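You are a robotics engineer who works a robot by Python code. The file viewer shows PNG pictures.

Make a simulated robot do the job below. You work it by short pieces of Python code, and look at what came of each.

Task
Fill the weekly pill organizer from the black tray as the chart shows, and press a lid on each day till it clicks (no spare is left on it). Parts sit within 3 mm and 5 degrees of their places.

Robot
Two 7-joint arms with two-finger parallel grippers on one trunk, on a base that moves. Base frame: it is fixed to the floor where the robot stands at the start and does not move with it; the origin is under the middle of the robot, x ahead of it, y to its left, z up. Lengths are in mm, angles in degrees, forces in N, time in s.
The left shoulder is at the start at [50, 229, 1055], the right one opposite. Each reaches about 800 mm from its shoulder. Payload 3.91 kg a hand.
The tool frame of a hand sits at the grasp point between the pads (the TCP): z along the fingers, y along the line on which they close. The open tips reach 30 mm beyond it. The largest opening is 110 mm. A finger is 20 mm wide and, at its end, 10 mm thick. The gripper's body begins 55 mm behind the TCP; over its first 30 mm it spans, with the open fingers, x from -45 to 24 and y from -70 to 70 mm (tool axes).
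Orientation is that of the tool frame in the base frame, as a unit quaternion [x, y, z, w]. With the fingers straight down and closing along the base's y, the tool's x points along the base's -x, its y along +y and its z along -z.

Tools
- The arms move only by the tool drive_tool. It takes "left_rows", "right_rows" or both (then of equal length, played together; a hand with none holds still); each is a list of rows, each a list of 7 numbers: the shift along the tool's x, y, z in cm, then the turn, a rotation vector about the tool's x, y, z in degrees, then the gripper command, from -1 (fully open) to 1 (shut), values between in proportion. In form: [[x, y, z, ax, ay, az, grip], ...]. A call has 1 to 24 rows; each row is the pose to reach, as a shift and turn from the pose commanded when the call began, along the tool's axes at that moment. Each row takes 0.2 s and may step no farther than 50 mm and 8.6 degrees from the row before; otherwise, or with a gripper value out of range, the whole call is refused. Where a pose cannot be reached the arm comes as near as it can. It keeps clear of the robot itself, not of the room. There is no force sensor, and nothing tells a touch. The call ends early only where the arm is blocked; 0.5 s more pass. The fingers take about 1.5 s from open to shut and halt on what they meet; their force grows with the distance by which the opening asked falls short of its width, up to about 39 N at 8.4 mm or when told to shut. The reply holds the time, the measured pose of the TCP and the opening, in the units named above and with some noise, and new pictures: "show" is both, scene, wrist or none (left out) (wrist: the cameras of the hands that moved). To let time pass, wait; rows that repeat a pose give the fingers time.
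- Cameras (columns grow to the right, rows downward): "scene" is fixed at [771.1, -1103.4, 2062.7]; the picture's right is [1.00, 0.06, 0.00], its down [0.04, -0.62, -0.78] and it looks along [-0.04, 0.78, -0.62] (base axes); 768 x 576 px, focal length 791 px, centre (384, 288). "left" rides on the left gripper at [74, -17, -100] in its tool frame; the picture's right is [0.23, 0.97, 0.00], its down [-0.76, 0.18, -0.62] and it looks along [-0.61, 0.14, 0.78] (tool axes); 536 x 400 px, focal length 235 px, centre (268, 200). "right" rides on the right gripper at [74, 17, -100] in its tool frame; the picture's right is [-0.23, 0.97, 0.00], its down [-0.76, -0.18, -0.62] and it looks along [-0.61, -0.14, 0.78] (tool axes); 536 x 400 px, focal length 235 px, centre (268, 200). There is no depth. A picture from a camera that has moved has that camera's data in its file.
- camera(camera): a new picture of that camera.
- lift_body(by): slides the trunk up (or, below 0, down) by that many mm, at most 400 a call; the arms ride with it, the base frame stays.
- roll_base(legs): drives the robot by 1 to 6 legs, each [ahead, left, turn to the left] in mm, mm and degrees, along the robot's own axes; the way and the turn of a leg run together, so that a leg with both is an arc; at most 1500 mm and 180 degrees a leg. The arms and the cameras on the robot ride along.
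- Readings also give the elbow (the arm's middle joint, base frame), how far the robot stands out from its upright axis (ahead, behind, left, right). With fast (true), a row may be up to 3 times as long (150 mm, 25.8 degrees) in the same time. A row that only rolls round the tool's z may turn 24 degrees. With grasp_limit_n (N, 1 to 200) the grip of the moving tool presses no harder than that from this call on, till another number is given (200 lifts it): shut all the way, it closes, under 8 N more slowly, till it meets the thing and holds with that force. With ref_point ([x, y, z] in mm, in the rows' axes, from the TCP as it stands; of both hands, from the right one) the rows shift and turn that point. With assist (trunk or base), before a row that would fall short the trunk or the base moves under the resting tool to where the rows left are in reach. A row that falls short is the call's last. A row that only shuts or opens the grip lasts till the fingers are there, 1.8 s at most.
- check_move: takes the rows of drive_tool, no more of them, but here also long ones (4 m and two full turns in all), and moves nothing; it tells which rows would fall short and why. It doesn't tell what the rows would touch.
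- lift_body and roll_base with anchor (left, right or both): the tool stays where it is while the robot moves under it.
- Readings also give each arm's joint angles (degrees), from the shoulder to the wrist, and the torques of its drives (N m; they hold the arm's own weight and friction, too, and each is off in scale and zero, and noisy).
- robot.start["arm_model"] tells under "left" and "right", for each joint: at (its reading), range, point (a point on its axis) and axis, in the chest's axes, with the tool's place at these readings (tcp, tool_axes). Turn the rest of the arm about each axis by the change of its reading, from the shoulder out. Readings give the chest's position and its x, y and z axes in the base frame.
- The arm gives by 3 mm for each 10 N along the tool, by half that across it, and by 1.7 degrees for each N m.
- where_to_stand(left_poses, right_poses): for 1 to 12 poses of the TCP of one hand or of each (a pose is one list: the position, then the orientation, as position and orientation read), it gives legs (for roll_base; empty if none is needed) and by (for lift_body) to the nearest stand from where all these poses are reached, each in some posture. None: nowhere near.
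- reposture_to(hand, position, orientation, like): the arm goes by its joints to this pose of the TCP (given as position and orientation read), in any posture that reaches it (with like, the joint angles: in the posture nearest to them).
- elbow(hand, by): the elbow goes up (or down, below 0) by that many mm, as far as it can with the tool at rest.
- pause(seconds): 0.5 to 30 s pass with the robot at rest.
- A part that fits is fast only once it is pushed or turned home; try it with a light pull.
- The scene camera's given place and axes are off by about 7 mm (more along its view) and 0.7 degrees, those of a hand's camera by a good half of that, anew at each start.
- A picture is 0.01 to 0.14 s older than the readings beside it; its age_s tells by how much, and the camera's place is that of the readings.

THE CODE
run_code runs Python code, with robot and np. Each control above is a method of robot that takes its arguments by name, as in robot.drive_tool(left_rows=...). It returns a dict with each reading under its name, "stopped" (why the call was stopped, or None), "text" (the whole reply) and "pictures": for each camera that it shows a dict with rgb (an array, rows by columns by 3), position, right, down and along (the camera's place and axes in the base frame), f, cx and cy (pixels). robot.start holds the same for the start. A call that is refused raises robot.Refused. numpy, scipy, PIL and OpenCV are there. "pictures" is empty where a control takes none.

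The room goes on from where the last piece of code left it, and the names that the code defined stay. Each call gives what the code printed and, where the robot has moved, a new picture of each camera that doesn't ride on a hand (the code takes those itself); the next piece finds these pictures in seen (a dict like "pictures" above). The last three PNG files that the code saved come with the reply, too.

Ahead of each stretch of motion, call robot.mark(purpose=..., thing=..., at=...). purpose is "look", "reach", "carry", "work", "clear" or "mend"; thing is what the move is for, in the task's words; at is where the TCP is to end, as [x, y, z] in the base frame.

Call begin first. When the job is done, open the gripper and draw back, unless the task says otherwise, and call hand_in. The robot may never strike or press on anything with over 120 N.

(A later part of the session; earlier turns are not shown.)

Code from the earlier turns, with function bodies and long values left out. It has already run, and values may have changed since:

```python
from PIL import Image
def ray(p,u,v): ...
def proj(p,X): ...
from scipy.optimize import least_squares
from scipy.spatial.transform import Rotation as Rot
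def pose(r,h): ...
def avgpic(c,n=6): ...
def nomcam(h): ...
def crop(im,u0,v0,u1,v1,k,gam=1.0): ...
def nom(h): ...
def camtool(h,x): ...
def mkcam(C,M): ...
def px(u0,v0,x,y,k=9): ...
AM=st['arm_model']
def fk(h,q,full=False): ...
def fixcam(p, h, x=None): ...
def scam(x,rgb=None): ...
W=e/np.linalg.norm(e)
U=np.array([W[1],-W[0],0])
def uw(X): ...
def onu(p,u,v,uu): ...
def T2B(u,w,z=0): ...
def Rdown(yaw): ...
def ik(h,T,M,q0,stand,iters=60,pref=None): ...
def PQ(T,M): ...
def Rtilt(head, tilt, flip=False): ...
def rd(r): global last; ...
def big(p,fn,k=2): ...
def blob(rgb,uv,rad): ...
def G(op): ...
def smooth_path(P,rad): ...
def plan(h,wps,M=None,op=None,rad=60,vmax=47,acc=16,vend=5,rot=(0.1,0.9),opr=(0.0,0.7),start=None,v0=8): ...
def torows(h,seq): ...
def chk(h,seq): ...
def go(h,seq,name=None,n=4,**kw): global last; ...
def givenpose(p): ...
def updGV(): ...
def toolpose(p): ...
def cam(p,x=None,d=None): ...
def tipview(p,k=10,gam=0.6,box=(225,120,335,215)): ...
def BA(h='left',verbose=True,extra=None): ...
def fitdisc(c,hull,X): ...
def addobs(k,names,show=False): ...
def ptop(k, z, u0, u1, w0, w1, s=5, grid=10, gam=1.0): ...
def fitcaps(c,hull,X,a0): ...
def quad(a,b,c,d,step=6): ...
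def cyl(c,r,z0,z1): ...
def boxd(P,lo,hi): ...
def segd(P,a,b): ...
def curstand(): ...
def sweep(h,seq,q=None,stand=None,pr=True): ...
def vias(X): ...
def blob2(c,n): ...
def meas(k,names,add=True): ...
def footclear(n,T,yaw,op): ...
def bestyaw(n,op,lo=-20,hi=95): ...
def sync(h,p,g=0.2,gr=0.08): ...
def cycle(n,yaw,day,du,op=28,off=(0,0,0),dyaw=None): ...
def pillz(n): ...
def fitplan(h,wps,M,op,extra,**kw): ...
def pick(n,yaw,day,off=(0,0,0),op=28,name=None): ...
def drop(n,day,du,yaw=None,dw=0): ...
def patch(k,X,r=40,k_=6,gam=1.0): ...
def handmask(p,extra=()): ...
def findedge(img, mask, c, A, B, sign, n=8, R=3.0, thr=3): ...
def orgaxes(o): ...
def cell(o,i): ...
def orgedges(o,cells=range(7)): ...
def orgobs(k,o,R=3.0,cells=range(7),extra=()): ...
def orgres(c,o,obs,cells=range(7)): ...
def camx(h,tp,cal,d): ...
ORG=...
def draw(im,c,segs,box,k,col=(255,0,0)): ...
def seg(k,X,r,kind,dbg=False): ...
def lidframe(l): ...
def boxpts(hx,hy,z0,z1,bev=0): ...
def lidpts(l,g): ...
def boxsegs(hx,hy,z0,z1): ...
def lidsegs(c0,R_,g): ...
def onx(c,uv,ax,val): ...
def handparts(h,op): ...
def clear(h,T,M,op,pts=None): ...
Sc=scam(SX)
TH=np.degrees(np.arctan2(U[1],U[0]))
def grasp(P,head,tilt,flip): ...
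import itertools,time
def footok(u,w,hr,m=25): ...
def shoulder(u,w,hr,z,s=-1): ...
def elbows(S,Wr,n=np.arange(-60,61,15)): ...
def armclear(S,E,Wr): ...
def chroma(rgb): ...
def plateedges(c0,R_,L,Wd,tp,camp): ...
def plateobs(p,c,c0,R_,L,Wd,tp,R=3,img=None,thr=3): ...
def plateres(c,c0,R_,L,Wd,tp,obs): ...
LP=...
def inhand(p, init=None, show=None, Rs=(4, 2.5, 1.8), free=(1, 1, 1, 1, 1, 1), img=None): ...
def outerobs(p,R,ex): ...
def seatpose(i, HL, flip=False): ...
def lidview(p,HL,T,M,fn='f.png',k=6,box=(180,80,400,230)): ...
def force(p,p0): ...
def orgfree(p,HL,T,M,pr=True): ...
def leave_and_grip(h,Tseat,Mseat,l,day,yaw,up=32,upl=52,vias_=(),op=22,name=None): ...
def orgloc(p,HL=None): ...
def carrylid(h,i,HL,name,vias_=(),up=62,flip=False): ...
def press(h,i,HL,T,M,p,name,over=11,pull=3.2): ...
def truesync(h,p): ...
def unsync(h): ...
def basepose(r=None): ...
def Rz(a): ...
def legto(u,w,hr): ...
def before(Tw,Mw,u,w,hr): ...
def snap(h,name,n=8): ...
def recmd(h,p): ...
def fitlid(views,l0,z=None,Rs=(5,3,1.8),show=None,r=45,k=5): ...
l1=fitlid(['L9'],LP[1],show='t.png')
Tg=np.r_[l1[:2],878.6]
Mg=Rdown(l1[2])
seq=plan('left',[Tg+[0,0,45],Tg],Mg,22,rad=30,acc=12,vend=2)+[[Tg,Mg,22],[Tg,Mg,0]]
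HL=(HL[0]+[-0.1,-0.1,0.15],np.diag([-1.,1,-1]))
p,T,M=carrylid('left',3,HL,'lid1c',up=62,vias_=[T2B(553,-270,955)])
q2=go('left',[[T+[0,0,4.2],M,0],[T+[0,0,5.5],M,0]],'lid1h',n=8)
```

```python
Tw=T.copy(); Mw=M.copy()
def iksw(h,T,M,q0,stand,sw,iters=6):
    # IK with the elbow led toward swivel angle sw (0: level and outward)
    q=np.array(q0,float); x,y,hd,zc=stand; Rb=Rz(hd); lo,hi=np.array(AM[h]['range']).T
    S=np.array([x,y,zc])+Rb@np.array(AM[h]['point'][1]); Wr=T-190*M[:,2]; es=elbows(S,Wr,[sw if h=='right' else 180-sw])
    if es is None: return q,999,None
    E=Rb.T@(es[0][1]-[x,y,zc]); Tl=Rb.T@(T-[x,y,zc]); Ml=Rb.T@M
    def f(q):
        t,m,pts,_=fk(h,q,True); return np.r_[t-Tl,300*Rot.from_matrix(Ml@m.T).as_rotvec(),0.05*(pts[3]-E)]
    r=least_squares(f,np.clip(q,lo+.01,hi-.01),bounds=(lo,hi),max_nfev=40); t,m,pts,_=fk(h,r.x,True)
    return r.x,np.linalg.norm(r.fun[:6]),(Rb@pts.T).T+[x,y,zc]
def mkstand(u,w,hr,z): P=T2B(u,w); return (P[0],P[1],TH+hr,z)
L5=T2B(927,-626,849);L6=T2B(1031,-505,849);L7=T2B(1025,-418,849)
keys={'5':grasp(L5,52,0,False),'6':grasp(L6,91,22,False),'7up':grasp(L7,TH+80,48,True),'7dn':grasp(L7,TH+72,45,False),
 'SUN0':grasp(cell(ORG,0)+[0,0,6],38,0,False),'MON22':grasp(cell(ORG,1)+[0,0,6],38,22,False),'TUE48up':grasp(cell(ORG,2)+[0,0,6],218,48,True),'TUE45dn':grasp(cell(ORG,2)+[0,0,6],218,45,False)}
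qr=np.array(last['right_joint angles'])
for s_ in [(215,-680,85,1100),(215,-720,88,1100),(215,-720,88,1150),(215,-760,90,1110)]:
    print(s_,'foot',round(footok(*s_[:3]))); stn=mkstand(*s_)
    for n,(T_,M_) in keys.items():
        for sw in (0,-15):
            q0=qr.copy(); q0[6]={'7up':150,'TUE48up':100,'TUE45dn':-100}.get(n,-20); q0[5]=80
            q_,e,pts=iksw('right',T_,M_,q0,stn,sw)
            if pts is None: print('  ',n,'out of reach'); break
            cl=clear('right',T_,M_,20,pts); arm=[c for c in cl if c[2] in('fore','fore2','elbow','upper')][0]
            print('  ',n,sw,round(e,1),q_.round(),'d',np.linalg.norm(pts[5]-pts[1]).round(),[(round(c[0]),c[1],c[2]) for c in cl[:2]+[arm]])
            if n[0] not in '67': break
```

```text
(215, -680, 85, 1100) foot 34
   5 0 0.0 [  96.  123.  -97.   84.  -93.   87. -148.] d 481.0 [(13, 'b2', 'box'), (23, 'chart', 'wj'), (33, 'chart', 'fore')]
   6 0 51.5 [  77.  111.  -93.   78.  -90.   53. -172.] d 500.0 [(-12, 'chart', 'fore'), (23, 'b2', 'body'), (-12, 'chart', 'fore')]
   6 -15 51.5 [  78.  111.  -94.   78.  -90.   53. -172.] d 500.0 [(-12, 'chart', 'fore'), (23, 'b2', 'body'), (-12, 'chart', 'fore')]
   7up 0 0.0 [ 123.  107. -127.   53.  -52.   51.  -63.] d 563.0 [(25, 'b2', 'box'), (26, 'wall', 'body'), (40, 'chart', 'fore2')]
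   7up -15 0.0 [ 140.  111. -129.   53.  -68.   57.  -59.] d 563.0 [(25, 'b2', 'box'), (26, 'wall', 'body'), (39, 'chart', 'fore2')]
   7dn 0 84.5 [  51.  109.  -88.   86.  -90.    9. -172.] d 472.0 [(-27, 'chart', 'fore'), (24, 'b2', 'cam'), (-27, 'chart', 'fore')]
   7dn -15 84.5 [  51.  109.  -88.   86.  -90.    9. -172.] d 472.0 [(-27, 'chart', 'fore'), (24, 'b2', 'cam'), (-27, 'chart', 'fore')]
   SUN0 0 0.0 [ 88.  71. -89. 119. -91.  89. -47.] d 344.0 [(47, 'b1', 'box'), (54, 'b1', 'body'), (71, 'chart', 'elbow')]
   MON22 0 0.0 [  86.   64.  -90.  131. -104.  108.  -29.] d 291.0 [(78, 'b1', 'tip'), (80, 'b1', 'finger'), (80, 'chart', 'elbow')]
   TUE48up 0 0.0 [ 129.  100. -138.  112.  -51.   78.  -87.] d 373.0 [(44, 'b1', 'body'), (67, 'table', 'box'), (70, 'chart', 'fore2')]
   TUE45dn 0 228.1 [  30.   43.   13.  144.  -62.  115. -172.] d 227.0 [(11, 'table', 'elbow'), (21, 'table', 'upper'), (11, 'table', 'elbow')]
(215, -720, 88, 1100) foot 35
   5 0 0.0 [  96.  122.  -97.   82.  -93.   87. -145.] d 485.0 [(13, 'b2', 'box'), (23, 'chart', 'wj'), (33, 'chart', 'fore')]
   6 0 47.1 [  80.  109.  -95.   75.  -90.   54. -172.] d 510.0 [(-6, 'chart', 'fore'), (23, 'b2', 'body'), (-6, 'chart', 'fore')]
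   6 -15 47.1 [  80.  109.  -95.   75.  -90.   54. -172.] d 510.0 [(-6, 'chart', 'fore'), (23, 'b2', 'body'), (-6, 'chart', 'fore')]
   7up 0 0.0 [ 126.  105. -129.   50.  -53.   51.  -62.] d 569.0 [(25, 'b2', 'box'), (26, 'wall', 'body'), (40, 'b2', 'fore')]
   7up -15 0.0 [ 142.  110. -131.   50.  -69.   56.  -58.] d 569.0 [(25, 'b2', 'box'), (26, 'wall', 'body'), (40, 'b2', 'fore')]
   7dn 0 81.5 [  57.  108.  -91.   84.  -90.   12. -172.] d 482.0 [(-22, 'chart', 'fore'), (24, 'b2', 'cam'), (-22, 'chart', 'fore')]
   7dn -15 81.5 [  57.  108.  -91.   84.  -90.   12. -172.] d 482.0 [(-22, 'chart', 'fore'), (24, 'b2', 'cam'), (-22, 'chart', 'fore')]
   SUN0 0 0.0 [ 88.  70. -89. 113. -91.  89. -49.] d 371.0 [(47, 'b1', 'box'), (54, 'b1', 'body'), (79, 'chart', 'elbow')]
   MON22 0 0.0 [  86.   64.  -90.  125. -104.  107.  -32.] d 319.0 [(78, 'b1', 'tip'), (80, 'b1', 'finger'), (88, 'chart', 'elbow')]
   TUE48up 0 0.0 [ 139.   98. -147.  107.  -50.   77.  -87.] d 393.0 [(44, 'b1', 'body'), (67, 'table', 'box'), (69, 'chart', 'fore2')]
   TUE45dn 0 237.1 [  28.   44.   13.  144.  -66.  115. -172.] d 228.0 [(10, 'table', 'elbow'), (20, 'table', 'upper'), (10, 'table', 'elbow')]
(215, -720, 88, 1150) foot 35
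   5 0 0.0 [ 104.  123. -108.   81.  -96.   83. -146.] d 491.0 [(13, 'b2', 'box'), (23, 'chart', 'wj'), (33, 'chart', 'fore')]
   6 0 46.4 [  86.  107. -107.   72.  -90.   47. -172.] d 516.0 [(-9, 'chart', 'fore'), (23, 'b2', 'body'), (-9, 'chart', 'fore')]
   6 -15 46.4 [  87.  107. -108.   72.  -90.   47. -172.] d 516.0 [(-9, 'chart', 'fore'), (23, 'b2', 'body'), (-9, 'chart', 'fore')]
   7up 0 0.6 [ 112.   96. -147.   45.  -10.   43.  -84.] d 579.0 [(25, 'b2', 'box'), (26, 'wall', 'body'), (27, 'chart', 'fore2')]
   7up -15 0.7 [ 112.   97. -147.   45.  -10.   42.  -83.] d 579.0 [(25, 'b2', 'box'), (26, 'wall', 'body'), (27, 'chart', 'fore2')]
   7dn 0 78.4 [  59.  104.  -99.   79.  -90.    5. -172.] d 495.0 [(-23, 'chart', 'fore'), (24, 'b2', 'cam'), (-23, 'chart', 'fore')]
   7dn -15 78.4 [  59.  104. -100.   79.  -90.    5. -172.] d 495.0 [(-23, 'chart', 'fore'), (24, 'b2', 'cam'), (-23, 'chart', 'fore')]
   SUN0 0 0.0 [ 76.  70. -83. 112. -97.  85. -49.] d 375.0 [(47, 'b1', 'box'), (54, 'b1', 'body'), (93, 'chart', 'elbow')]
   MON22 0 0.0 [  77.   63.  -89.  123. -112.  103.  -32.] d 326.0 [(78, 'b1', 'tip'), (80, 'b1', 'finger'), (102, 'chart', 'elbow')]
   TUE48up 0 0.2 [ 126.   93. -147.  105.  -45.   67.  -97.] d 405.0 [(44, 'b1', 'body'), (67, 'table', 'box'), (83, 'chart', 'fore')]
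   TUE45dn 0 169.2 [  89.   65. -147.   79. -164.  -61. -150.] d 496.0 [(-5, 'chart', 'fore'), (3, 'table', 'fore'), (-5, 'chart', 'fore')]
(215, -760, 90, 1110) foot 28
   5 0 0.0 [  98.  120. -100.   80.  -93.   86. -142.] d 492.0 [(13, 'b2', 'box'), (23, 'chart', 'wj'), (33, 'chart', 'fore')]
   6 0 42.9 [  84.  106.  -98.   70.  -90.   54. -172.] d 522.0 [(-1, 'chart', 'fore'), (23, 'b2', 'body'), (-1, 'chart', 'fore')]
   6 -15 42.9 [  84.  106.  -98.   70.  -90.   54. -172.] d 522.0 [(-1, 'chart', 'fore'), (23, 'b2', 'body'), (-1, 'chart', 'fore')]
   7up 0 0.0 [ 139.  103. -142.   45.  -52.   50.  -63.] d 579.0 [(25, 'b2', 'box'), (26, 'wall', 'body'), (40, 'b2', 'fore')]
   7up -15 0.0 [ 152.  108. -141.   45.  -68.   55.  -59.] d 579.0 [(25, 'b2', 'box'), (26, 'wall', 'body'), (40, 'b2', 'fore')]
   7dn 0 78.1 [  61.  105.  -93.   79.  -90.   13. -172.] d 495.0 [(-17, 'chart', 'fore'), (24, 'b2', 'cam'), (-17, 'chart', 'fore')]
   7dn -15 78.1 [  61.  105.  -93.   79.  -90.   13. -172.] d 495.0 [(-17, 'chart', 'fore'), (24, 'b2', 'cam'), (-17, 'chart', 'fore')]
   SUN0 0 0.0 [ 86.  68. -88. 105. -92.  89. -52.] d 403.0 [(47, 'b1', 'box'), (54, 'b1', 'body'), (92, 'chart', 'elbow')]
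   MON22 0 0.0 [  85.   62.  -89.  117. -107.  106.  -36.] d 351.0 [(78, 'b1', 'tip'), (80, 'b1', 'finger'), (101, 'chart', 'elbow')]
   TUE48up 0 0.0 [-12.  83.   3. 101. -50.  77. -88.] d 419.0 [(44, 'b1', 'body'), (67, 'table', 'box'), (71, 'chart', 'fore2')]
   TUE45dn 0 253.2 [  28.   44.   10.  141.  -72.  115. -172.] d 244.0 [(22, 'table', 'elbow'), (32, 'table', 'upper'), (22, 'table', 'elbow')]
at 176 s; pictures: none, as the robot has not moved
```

```python
WALLU=1101.
GEO=dict(cBR=T2B(750,-570,842),cTR=T2B(902,-568,1102),cBL=T2B(741,-143,842),b2=T2B(1001,-615),b2z=925.,b1=T2B(645,-279),b1z=923.)
def sdf(P):
    a=GEO['cBR']; e1=GEO['cBL']-a; l1=np.linalg.norm(e1); e1=e1/l1; e2=GEO['cTR']-a; e2=e2-e1*(e2@e1); l2=np.linalg.norm(e2); e2=e2/l2; n=np.cross(e1,e2); Q=P-a
    s,t,d=Q@e1,Q@e2,Q@n; ch=np.sqrt(np.maximum(0,np.maximum(-s,s-l1))**2+np.maximum(0,np.maximum(-t,t-l2))**2+d*d)-2
    out=[ch]
    for b in('b2','b1'):
        r=np.linalg.norm(P[:,:2]-GEO[b][:2],axis=1)-23; z=P[:,2]-GEO[b+'z']; out.append(np.hypot(np.maximum(r,0),np.maximum(z,0))+np.minimum(np.maximum(r,z),0))
    out.append(WALLU-P@U); return np.array(out)
def boxsurf(lo,hi,st=14):
    gs=[np.linspace(lo[i],hi[i],max(2,int((hi[i]-lo[i])/st)+2)) for i in range(3)]; P=np.array(list(itertools.product(*gs)))
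    on=((P==np.array(lo))|(P==np.array(hi))).any(1); return P[on]
def handpts(op):
    bx,cp=handparts('right',op); P=[];R_=[];N=[]
    for n,(lo,hi) in bx.items(): q=boxsurf(lo,hi); P.append(q); R_+= [0]*len(q); N+=[n]*len(q)
    for n,(a,b,r) in cp.items(): q=np.linspace(a,b,4); P.append(q); R_+=[r]*4; N+=[n]*4
    return np.vstack(P),np.array(R_,float),N
HP=handpts(22); LIDP=np.array([[x,y,z] for x in(-22,0,22) for y in(-18,0,18) for z in(0,-6)],float)
tt=np.linspace(0,1,25)[:,None]; FR=np.where(tt[:,0]<0.5,37,37+18*(tt[:,0]-.5))
def pclear(T,M,S,sws=(-20,5),lid=None,names=False):
    P=[HP[0]@M.T+T];R_=[HP[1]];N=list(HP[2]); Wr=T-190*M[:,2]; d=np.linalg.norm(Wr-S); pen=0
    if d>596: pen=d-596; S=Wr+(S-Wr)*596/d
    if d<250: pen=250-d; S=Wr+(S-Wr)*250/d
    for _,E in elbows(S,Wr,sws): P.append(Wr+tt*(E-Wr)); R_.append(FR); N+=['fore']*25
    if lid is not None: P.append(lid@M.T+T); R_.append(np.zeros(len(lid))); N+=['lid']*len(lid)
    D=sdf(np.vstack(P))-np.concatenate(R_)
    if names: return {on:(round(float(D[i].min())),N[D[i].argmin()]) for i,on in enumerate(['chart','b2','b1','wall'])},round(d)
    return D.min()-2*pen
def bestgrasp(L,hd0,S,flip,ds=(-20,-15,-10,-5,0,5,10,15,20),ts=range(0,61,4)):
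    return sorted([(round(pclear(*grasp(L,hd0+d,t,flip),S),1),d,t) for d in ds for t in ts],reverse=True)
for s_ in [(222,-700,88,1100),(222,-760,88,1100),(222,-760,88,1060),(222,-760,88,1150),(240,-820,80,1100)]:
    S=shoulder(*s_); print(s_,uw(S),round(footok(*s_[:3])))
    for n,L,hd in[('5',L5,52),('6',L6,86),('7',L7,TH+90)]:
        for flip in(False,True):
            b=bestgrasp(L,hd,S,flip); b0=[x for x in b if abs(x[1])<=10]; print('   ',n,'up' if flip else 'dn',b[0],b0[0],pclear(*grasp(L,hd+b0[0][1],b0[0][2],flip),S,names=True))
```

```text
(222, -700, 88, 1100) [ 453. -658. 1100.] 29
    5 dn (np.float64(41.7), 10, 60) (np.float64(41.7), 10, 60) ({'chart': (42, 'body'), 'b2': (42, 'tip'), 'b1': (351, 'body'), 'wall': (159, 'tip')}, 333)
    5 up (np.float64(41.7), 10, 60) (np.float64(41.7), 10, 60) ({'chart': (42, 'body'), 'b2': (42, 'tip'), 'b1': (351, 'body'), 'wall': (159, 'tip')}, 333)
    6 dn (np.float64(21.5), 5, 24) (np.float64(21.5), 5, 24) ({'chart': (26, 'fore'), 'b2': (22, 'body'), 'b1': (365, 'body'), 'wall': (32, 'body')}, 533)
    6 up (np.float64(14.7), 20, 16) (np.float64(10.9), -5, 20) ({'chart': (11, 'fore'), 'b2': (13, 'box'), 'b1': (356, 'body'), 'wall': (13, 'cam')}, 535)
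    7 dn (np.float64(28.6), -20, 48) (np.float64(14.1), -10, 36) ({'chart': (14, 'fore'), 'b2': (14, 'cam'), 'b1': (334, 'body'), 'wall': (26, 'body')}, 566)
    7 up (np.float64(30.0), -15, 44) (np.float64(27.6), -10, 44) ({'chart': (33, 'fore'), 'b2': (34, 'box'), 'b1': (337, 'body'), 'wall': (28, 'body')}, 561)
(222, -760, 88, 1100) [ 453. -718. 1100.] 26
    5 dn (np.float64(41.7), 10, 60) (np.float64(41.7), 10, 60) ({'chart': (42, 'body'), 'b2': (42, 'tip'), 'b1': (351, 'body'), 'wall': (159, 'tip')}, 331)
    5 up (np.float64(41.7), 10, 60) (np.float64(41.7), 10, 60) ({'chart': (42, 'body'), 'b2': (42, 'tip'), 'b1': (351, 'body'), 'wall': (159, 'tip')}, 331)
    6 dn (np.float64(23.6), 5, 20) (np.float64(23.6), 5, 20) ({'chart': (24, 'fore'), 'b2': (28, 'body'), 'b1': (365, 'body'), 'wall': (28, 'body')}, 557)
    6 up (np.float64(14.7), 20, 16) (np.float64(12.5), -5, 20) ({'chart': (15, 'fore'), 'b2': (13, 'box'), 'b1': (356, 'body'), 'wall': (13, 'cam')}, 550)
    7 dn (np.float64(29.3), -20, 44) (np.float64(14.2), -10, 36) ({'chart': (17, 'fore'), 'b2': (14, 'cam'), 'b1': (334, 'body'), 'wall': (26, 'body')}, 581)
    7 up (np.float64(32.0), -15, 44) (np.float64(27.6), -10, 44) ({'chart': (38, 'fore'), 'b2': (34, 'box'), 'b1': (337, 'body'), 'wall': (28, 'body')}, 574)
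(222, -760, 88, 1060) [ 453. -718. 1060.] 26
    5 dn (np.float64(41.7), 10, 60) (np.float64(41.7), 10, 60) ({'chart': (42, 'body'), 'b2': (42, 'tip'), 'b1': (351, 'body'), 'wall': (159, 'tip')}, 317)
    5 up (np.float64(41.7), 10, 60) (np.float64(41.7), 10, 60) ({'chart': (42, 'body'), 'b2': (42, 'tip'), 'b1': (351, 'body'), 'wall': (159, 'tip')}, 317)
    6 dn (np.float64(25.6), 5, 20) (np.float64(25.6), 5, 20) ({'chart': (26, 'fore'), 'b2': (28, 'body'), 'b1': (365, 'body'), 'wall': (28, 'body')}, 555)
    6 up (np.float64(14.7), 20, 16) (np.float64(12.5), -5, 20) ({'chart': (17, 'fore'), 'b2': (13, 'box'), 'b1': (356, 'body'), 'wall': (13, 'cam')}, 548)
    7 dn (np.float64(29.9), -20, 44) (np.float64(14.2), -10, 36) ({'chart': (21, 'fore'), 'b2': (14, 'cam'), 'b1': (334, 'body'), 'wall': (26, 'body')}, 578)
    7 up (np.float64(32.0), -15, 44) (np.float64(27.6), -10, 44) ({'chart': (42, 'fore'), 'b2': (34, 'box'), 'b1': (337, 'body'), 'wall': (28, 'body')}, 569)
(222, -760, 88, 1150) [ 453. -718. 1150.] 26
    5 dn (np.float64(41.7), 10, 60) (np.float64(41.7), 10, 60) ({'chart': (42, 'body'), 'b2': (42, 'tip'), 'b1': (351, 'body'), 'wall': (159, 'tip')}, 354)
    5 up (np.float64(41.7), 10, 60) (np.float64(41.7), 10, 60) ({'chart': (42, 'body'), 'b2': (42, 'tip'), 'b1': (351, 'body'), 'wall': (159, 'tip')}, 354)
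    6 dn (np.float64(21.5), 5, 24) (np.float64(21.5), 5, 24) ({'chart': (27, 'fore'), 'b2': (22, 'body'), 'b1': (365, 'body'), 'wall': (32, 'body')}, 553)
    6 up (np.float64(14.7), 20, 16) (np.float64(11.4), -5, 20) ({'chart': (11, 'fore'), 'b2': (13, 'box'), 'b1': (356, 'body'), 'wall': (13, 'cam')}, 556)
    7 dn (np.float64(28.6), -20, 48) (np.float64(10.8), -10, 40) ({'chart': (21, 'fore'), 'b2': (11, 'cam'), 'b1': (335, 'body'), 'wall': (27, 'body')}, 586)
    7 up (np.float64(29.0), -15, 44) (np.float64(27.6), -10, 44) ({'chart': (31, 'fore'), 'b2': (34, 'box'), 'b1': (337, 'body'), 'wall': (28, 'body')}, 583)
(240, -820, 80, 1100) [ 474. -811. 1100.] 13
    5 dn (np.float64(41.7), 10, 60) (np.float64(41.7), 10, 60) ({'chart': (42, 'body'), 'b2': (42, 'tip'), 'b1': (351, 'body'), 'wall': (159, 'tip')}, 329)
    5 up (np.float64(41.7), 10, 60) (np.float64(41.7), 10, 60) ({'chart': (42, 'body'), 'b2': (42, 'tip'), 'b1': (351, 'body'), 'wall': (159, 'tip')}, 329)
    6 dn (np.float64(27.7), 5, 20) (np.float64(27.7), 5, 20) ({'chart': (31, 'fore'), 'b2': (28, 'body'), 'b1': (365, 'body'), 'wall': (28, 'body')}, 570)
    6 up (np.float64(14.7), 20, 16) (np.float64(12.5), -5, 20) ({'chart': (22, 'fore'), 'b2': (13, 'box'), 'b1': (356, 'body'), 'wall': (13, 'cam')}, 565)
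    7 dn (np.float64(29.9), -20, 44) (np.float64(13.7), -10, 36) ({'chart': (25, 'fore'), 'b2': (14, 'cam'), 'b1': (334, 'body'), 'wall': (26, 'body')}, 596)
    7 up (np.float64(32.0), -15, 44) (np.float64(27.6), -10, 44) ({'chart': (48, 'fore'), 'b2': (34, 'box'), 'b1': (337, 'body'), 'wall': (28, 'body')}, 585)
at 176 s; pictures: none, as the robot has not moved
```

```python
off=unsync('left'); Ts=Tw+off+[-1,1,1.2]
pre=[[Ts+[0,0,1.5],Mw,0],[Ts,Mw,0],[Ts,Mw,0],[Ts,Mw,18]]
Tp=T2B(546,-195,1070)
seq=pre+plan('left',[Ts+[0,0,110],Tp],Rdown(TH),110,rad=90,acc=12,vend=5,start=pre[-1],opr=(0.15,1.0))
assert sweep('left',seq)>14 and chk('left',seq)
robot.mark(purpose='clear',thing='lid on WED',at=[float(v) for v in Tp])
p=go('left',seq,'park',n=8); big(p,'l.png')
ST2=(218,-755,88); print(legto(*ST2))
# footprint along the arc
P0,h0=basepose(); a,l_,th_=legto(*ST2); out=[]
for s in np.linspace(0.001,1,11):
    t_=th_*s; Pp=P0+Rz(h0+t_/2)@np.array([a,l_,0])*s*np.sinc(np.radians(t_/2)/np.pi); out.append((round(Pp@U),round(Pp@W),round(h0+t_-TH),round(footok(Pp@U,Pp@W,h0+t_-TH))))
print(out)
```

```text
clearance {'b1': (106, 'tip', 9), 'table': (120, 'body', 3), 'chart': (186, 'tip', 3), 'b2': (403, 'box', 3), 'b3': (405, 'elbow', 5), 'wall': (488, 'elbow', 6)} ik 0.0
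15 rows: every row is in reach
park t 179.4 stop None cmd [ 548.2  188.7 1070. ] read-cmd [-0.3  0.9 -2. ] cam-cmd [ 1.6  1.7 -1.3] fk-cmd [ 1.   1.2 -1.9] rot [-0.29 -0.22 -0.11] [-0.36 -0.28  0.13] open 109.6 elb [ 399.   62. 1194.] [  84.   67.  -71.  131.   98. -102.   64.] chest z 1198.5
  !! ["left joints allow a turn about the tool's z of: [230.0, -110.0]"]
[-235.5259786340476, -242.57428406881974, 87.39829976794984]
[(217, -449, 1, 38), (196, -475, 9, 36), (179, -504, 18, 34), (166, -536, 27, 33), (159, -569, 36, 32), (156, -602, 44, 31), (159, -636, 53, 31), (167, -669, 62, 32), (179, -700, 71, 33), (197, -729, 79, 34), (218, -755, 88, 31)]
at 179 s; pictures: scene, l.png
```

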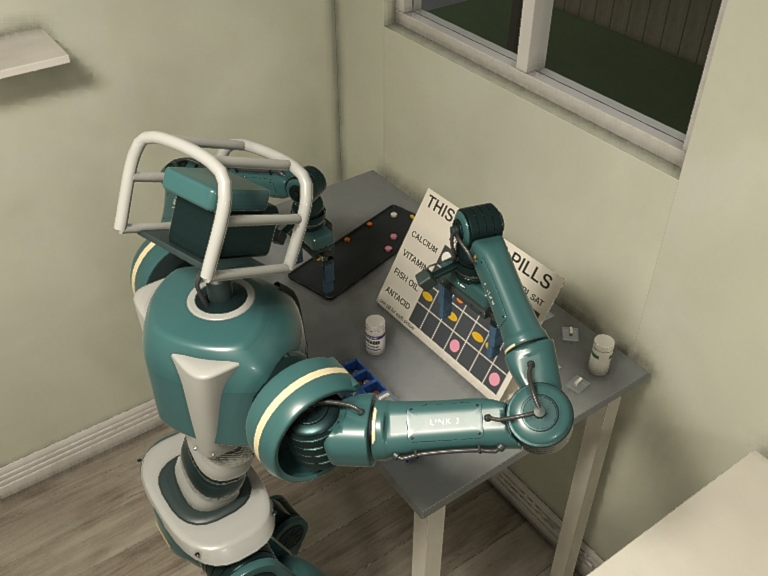

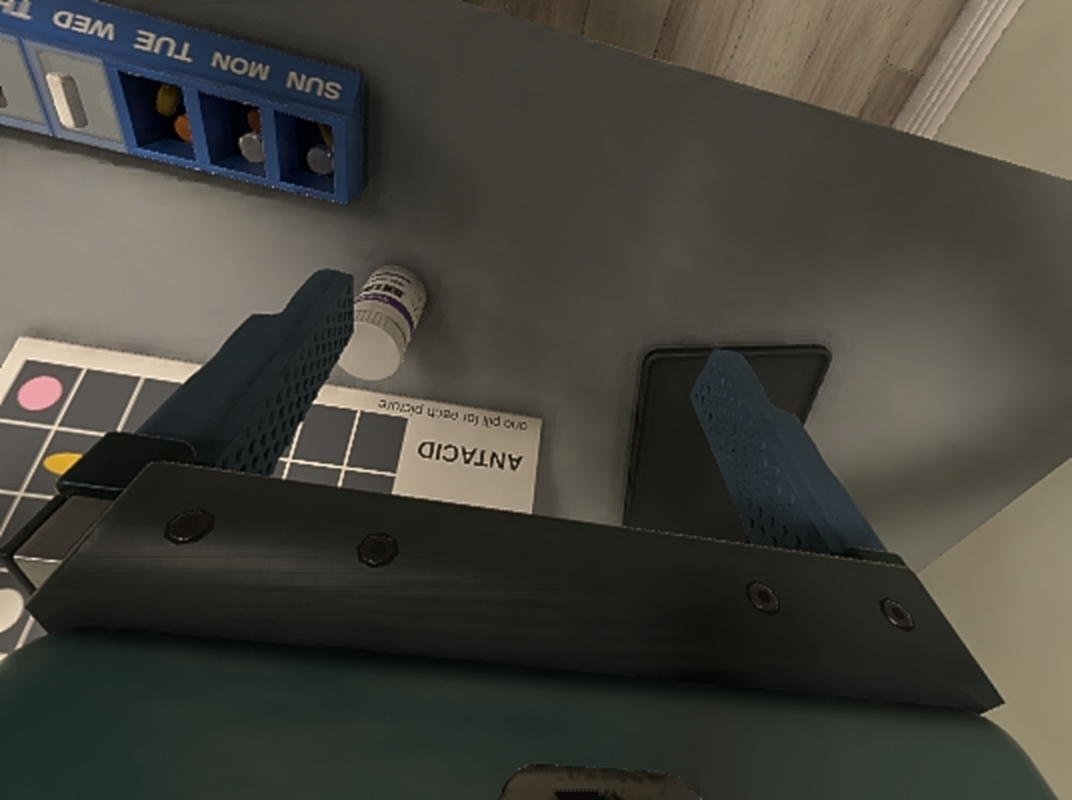

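```python
Sn=avgpic('scene',4); im=crop(Sn['rgb'],100,400,460,576,4,0.7).copy(); box=np.array([100,400,0,0]); P0,h0=basepose()
for z,col in[(870,(255,0,0)),(780,(255,255,0))]:
    pts=[P0+Rz(h0)@np.array([x,y,z]) for x,y in[(110,-215),(110,215),(-200,215),(-200,-215)]]
    draw(im,Sc,[(pts[i],pts[(i+1)%4]) for i in range(4)],box,4,col)
Image.fromarray(im).save('s.png')
o,d=ray(Sc,125,468)
for yy in(-150,-180,-200,-220):
    X=o+d*(yy-o[1])/d[1]-[298,0,0]; print(X.round(),proj(Sc,P0+Rz(h0)@X).round())
```

```text
[ -89. -150.  809.] [236. 587.]
[ -72. -180.  849.] [251. 582.]
[ -60. -200.  875.] [261. 578.]
[ -48. -220.  902.] [272. 574.]
at 179 s; pictures: s.png
```

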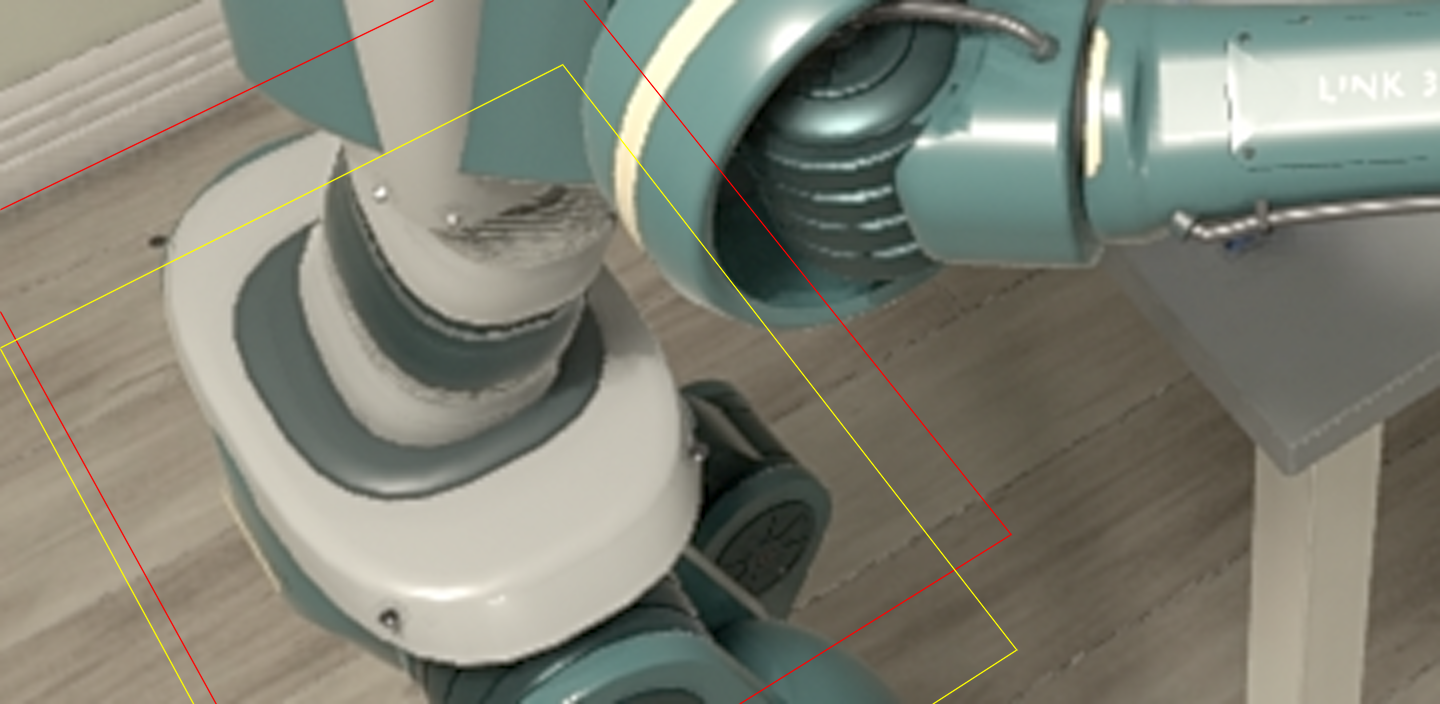

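```python
robot.mark(purpose='reach',thing='lids behind the chart',at=[float(v) for v in T2B(927,-626,879)])
r=robot.roll_base(legs=[legto(*ST2)]); rd(r); P,hd=basepose(); print(uw(P),hd-TH); print([l for l in r['text'].split('\n') if 'bump' in l or 'stop' in l])
pr=snap('right','R4'); recmd('right',pr); pl=snap('left','L10',3); recmd('left',pl); big(pr,'r.png')
stn=curstand(); print(stn)
Tt=T2B(730,-730,1150); Mt=Rdown(52)
qq,e,pts=iksw('right',Tt,Mt,[100,110,-90,110,90,-100,30],stn,0); print(qq.round(),e,uw(pts[3]))
q0=np.array(last['right_joint angles']); 
for s in np.linspace(0,1,11):
    t,m,pts,_=fk('right',q0+s*(qq-q0),True); Rb=Rz(stn[2]); o=np.array([stn[0],stn[1],stn[3]]); Tn_=Rb@t+o; pts=(Rb@pts.T).T+o
    print(uw(Tn_),uw(pts[5]),[(round(c[0]),c[1],c[2]) for c in clear('right',Tn_,Rb@m,110,pts)[:1]])
```

```text
t 183.5 stopped None
  left [238.5, -334.5, 1068.2] [0.891, -0.455, 0.002, -0.002] 109.6 [84.5, 67.0, -70.6, 131.0, 98.0, -101.9, 63.9] elb [118.5, -604.3, 1192.6]
  right [561.6, -43.1, 1198.9] [0.893, -0.449, 0.0, 0.0] 109.7 [101.5, 44.5, -66.6, 111.0, -69.4, 115.6, -107.0] elb [818.9, 28.3, 1252.0]
  [640.4, -454.9, 126.4] [638.5, -452.0, 1198.8] [-419.0, 84.0]
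[ 216. -752.    0.] 87.98030453790577
[]
(638.5, -452.0, np.float64(126.6281012198282), 1198.8)
[  90.  147.  -60.  124.  108. -115.   56.] 9.164025579381667 [ 621. -967. 1209.]
[ 412. -384. 1199.] [ 412. -385. 1389.] [(223, 'chart', 'elbow')]
[ 378. -406. 1221.] [ 473. -387. 1384.] [(186, 'chart', 'elbow')]
[ 365. -409. 1285.] [ 530. -400. 1378.] [(157, 'chart', 'elbow')]
[ 396. -389. 1367.] [ 583. -422. 1371.] [(143, 'chart', 'elbow')]
[ 480. -357. 1431.] [ 629. -452. 1363.] [(153, 'chart', 'elbow')]
[ 600. -338. 1448.] [ 669. -489. 1356.] [(183, 'chart', 'elbow')]
[ 723. -353. 1409.] [ 700. -532. 1350.] [(218, 'chart', 'fore2')]
[ 811. -411. 1329.] [ 722. -577. 1345.] [(175, 'chart', 'cam')]
[ 840. -504. 1240.] [ 735. -625. 1341.] [(121, 'chart', 'tip')]
[ 807. -613. 1173.] [ 739. -674. 1340.] [(94, 'chart', 'tip')]
[ 734. -722. 1150.] [ 734. -721. 1340.] [(182, 'chart', 'tip')]
at 184 s; pictures: scene, r.png
```

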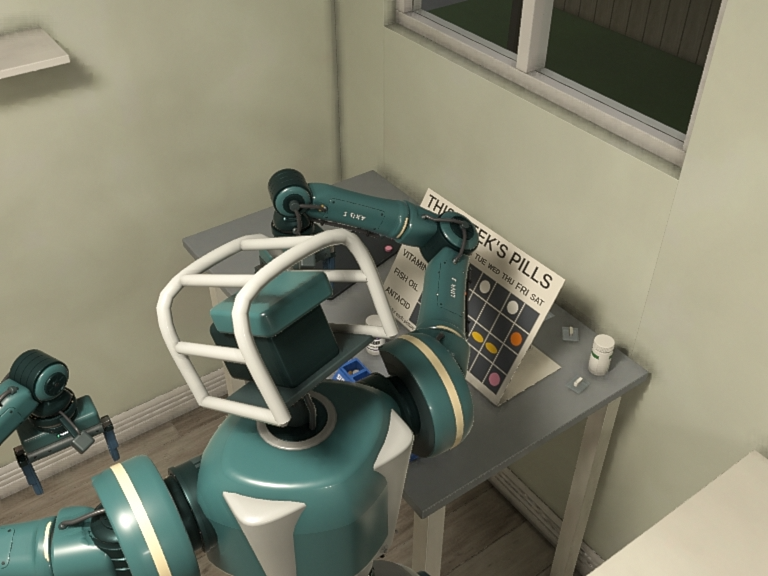

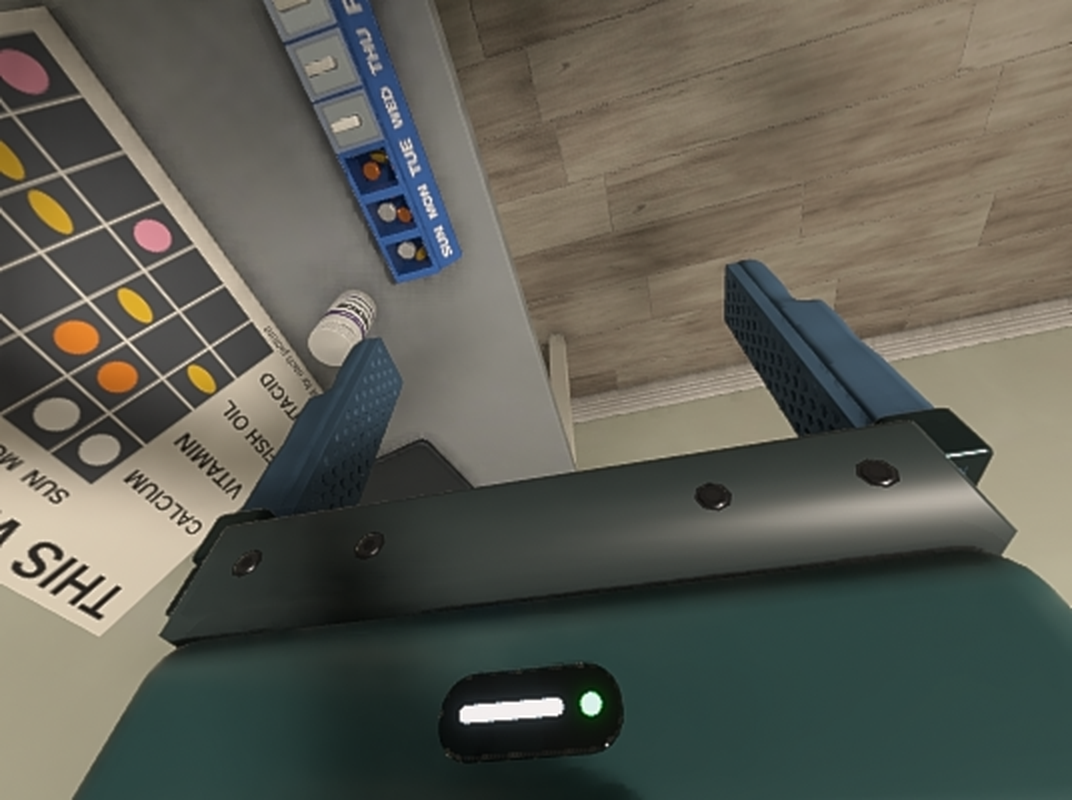

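```python
Tt=T2B(750,-660,1190); Mt=Rdown(60)
qq,e,pts=iksw('right',Tt,Mt,[100,110,-90,110,90,-100,30],stn,12); print(qq.round(),e,uw(pts[3]))
for s in np.linspace(0,1,11):
    t,m,pts,_=fk('right',q0+s*(qq-q0),True); Rb=Rz(stn[2]); o=np.array([stn[0],stn[1],stn[3]]); Tn_=Rb@t+o; pts=(Rb@pts.T).T+o
    print(uw(Tn_),[(round(c[0]),c[1],c[2]) for c in clear('right',Tn_,Rb@m,110,pts)[:1]])
assert e<1
try:
    r=robot.reposture_to(hand='right',position=[float(v) for v in Tt],orientation=[float(v) for v in Rot.from_matrix(Mt).as_quat()],like=[float(v) for v in qq]); rd(r); print(r['text'])
except robot.Refused as ex: print('refused',ex)
```

```text
[ 60. 147. -51. 116. 122. -97.  46.] 0.01419584853227788 [ 621. -928. 1335.]
[ 412. -384. 1199.] [(223, 'chart', 'elbow')]
[ 383. -408. 1210.] [(181, 'chart', 'elbow')]
[ 373. -409. 1264.] [(148, 'chart', 'elbow')]
[ 407. -379. 1334.] [(134, 'chart', 'elbow')]
[ 490. -334. 1382.] [(148, 'chart', 'elbow')]
[ 607. -303. 1387.] [(184, 'chart', 'elbow')]
[ 726. -312. 1347.] [(186, 'chart', 'cam')]
[ 811. -369. 1281.] [(139, 'chart', 'cam')]
[ 842. -461. 1218.] [(99, 'chart', 'tip')]
[ 817. -565. 1183.] [(69, 'chart', 'tip')]
[ 750. -660. 1190.] [(173, 'chart', 'tip')]
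t 189.8 stopped None
  left [238.7, -334.9, 1068.3] [0.891, -0.455, 0.002, -0.002] 109.6 [84.6, 66.9, -70.5, 131.0, 98.2, -102.1, 64.0] elb [119.2, -600.7, 1190.8]
  right [999.4, -46.8, 1189.3] [-0.5, 0.866, 0.0, 0.0] 109.7 [65.2, 143.7, -50.4, 115.9, 118.9, -101.5, 48.8] elb [1075.6, -327.4, 1311.3]
  [640.6, -454.9, 126.4] [637.3, -452.5, 1197.3] [-419.0, 84.0]
time: 189.8
left_position: [238.7, -334.9, 1068.3]
left_orientation: [0.891, -0.455, 0.002, -0.002]
left_opening: 109.6
left_joint angles: [84.6, 66.9, -70.5, 131.0, 98.2, -102.1, 64.0]
left_joint torques: [8.63, 0.28, 5.84, -1.05, -0.07, 0.03, -0.01]
left_elbow: [119.2, -600.7, 1190.8]
right_position: [999.4, -46.8, 1189.3]
right_orientation: [-0.5, 0.866, 0.0, 0.0]
right_opening: 109.7
right_joint angles: [65.2, 143.7, -50.4, 115.9, 118.9, -101.5, 48.8]
right_joint torques: [-3.51, 4.15, 3.86, -2.98, 0.04, 0.11, 0.05]
right_elbow: [1075.6, -327.4, 1311.3]
trunk travel left (down, up): [-419.0, 84.0]
robot x, y, heading: [640.6, -454.9, 126.4]
stands out: [378.0, 295.0, 571.0, 579.0]
chest position: [637.3, -452.5, 1197.3]
chest axes: [[-0.5967, 0.8025, 0.0001], [-0.8025, -0.5967, 0.0], [0.0, -0.0001, 1.0]]
at 190 s; pictures: scene
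```

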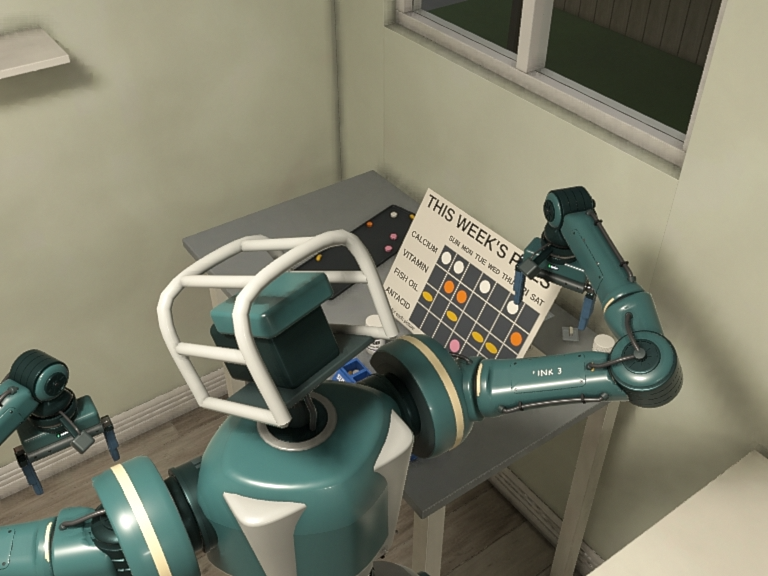

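```python
pr=snap('right','R5'); big(pr,'r0.png')
r=robot.lift_body(by=-90); rd(r)
pr=snap('right','R6'); recmd('right',pr); big(pr,'r.png'); updGV()
```

```text
t 191.5 stopped None
  left [238.4, -335.1, 977.7] [0.891, -0.455, 0.001, -0.002] 109.6 [84.9, 67.0, -70.7, 130.9, 98.3, -102.0, 63.9] elb [120.5, -603.0, 1100.1]
  right [998.5, -46.7, 1099.1] [-0.501, 0.865, 0.001, 0.0] 109.7 [65.1, 143.5, -50.2, 115.9, 118.9, -101.5, 48.9] elb [1076.2, -332.5, 1222.6]
  [640.6, -454.9, 126.4] [637.6, -452.7, 1106.9] [-329.0, 174.0]
left 55 [ 72.88 -17.52 -99.91] [1.02 1.17 0.84] [-0.01  0.02 -0.16]
right 6 [ 74.26  17.93 -99.67] [1.15 0.96 1.02] [-0.   -0.01  0.11]
at 192 s; pictures: scene, r0.png, r.png
```

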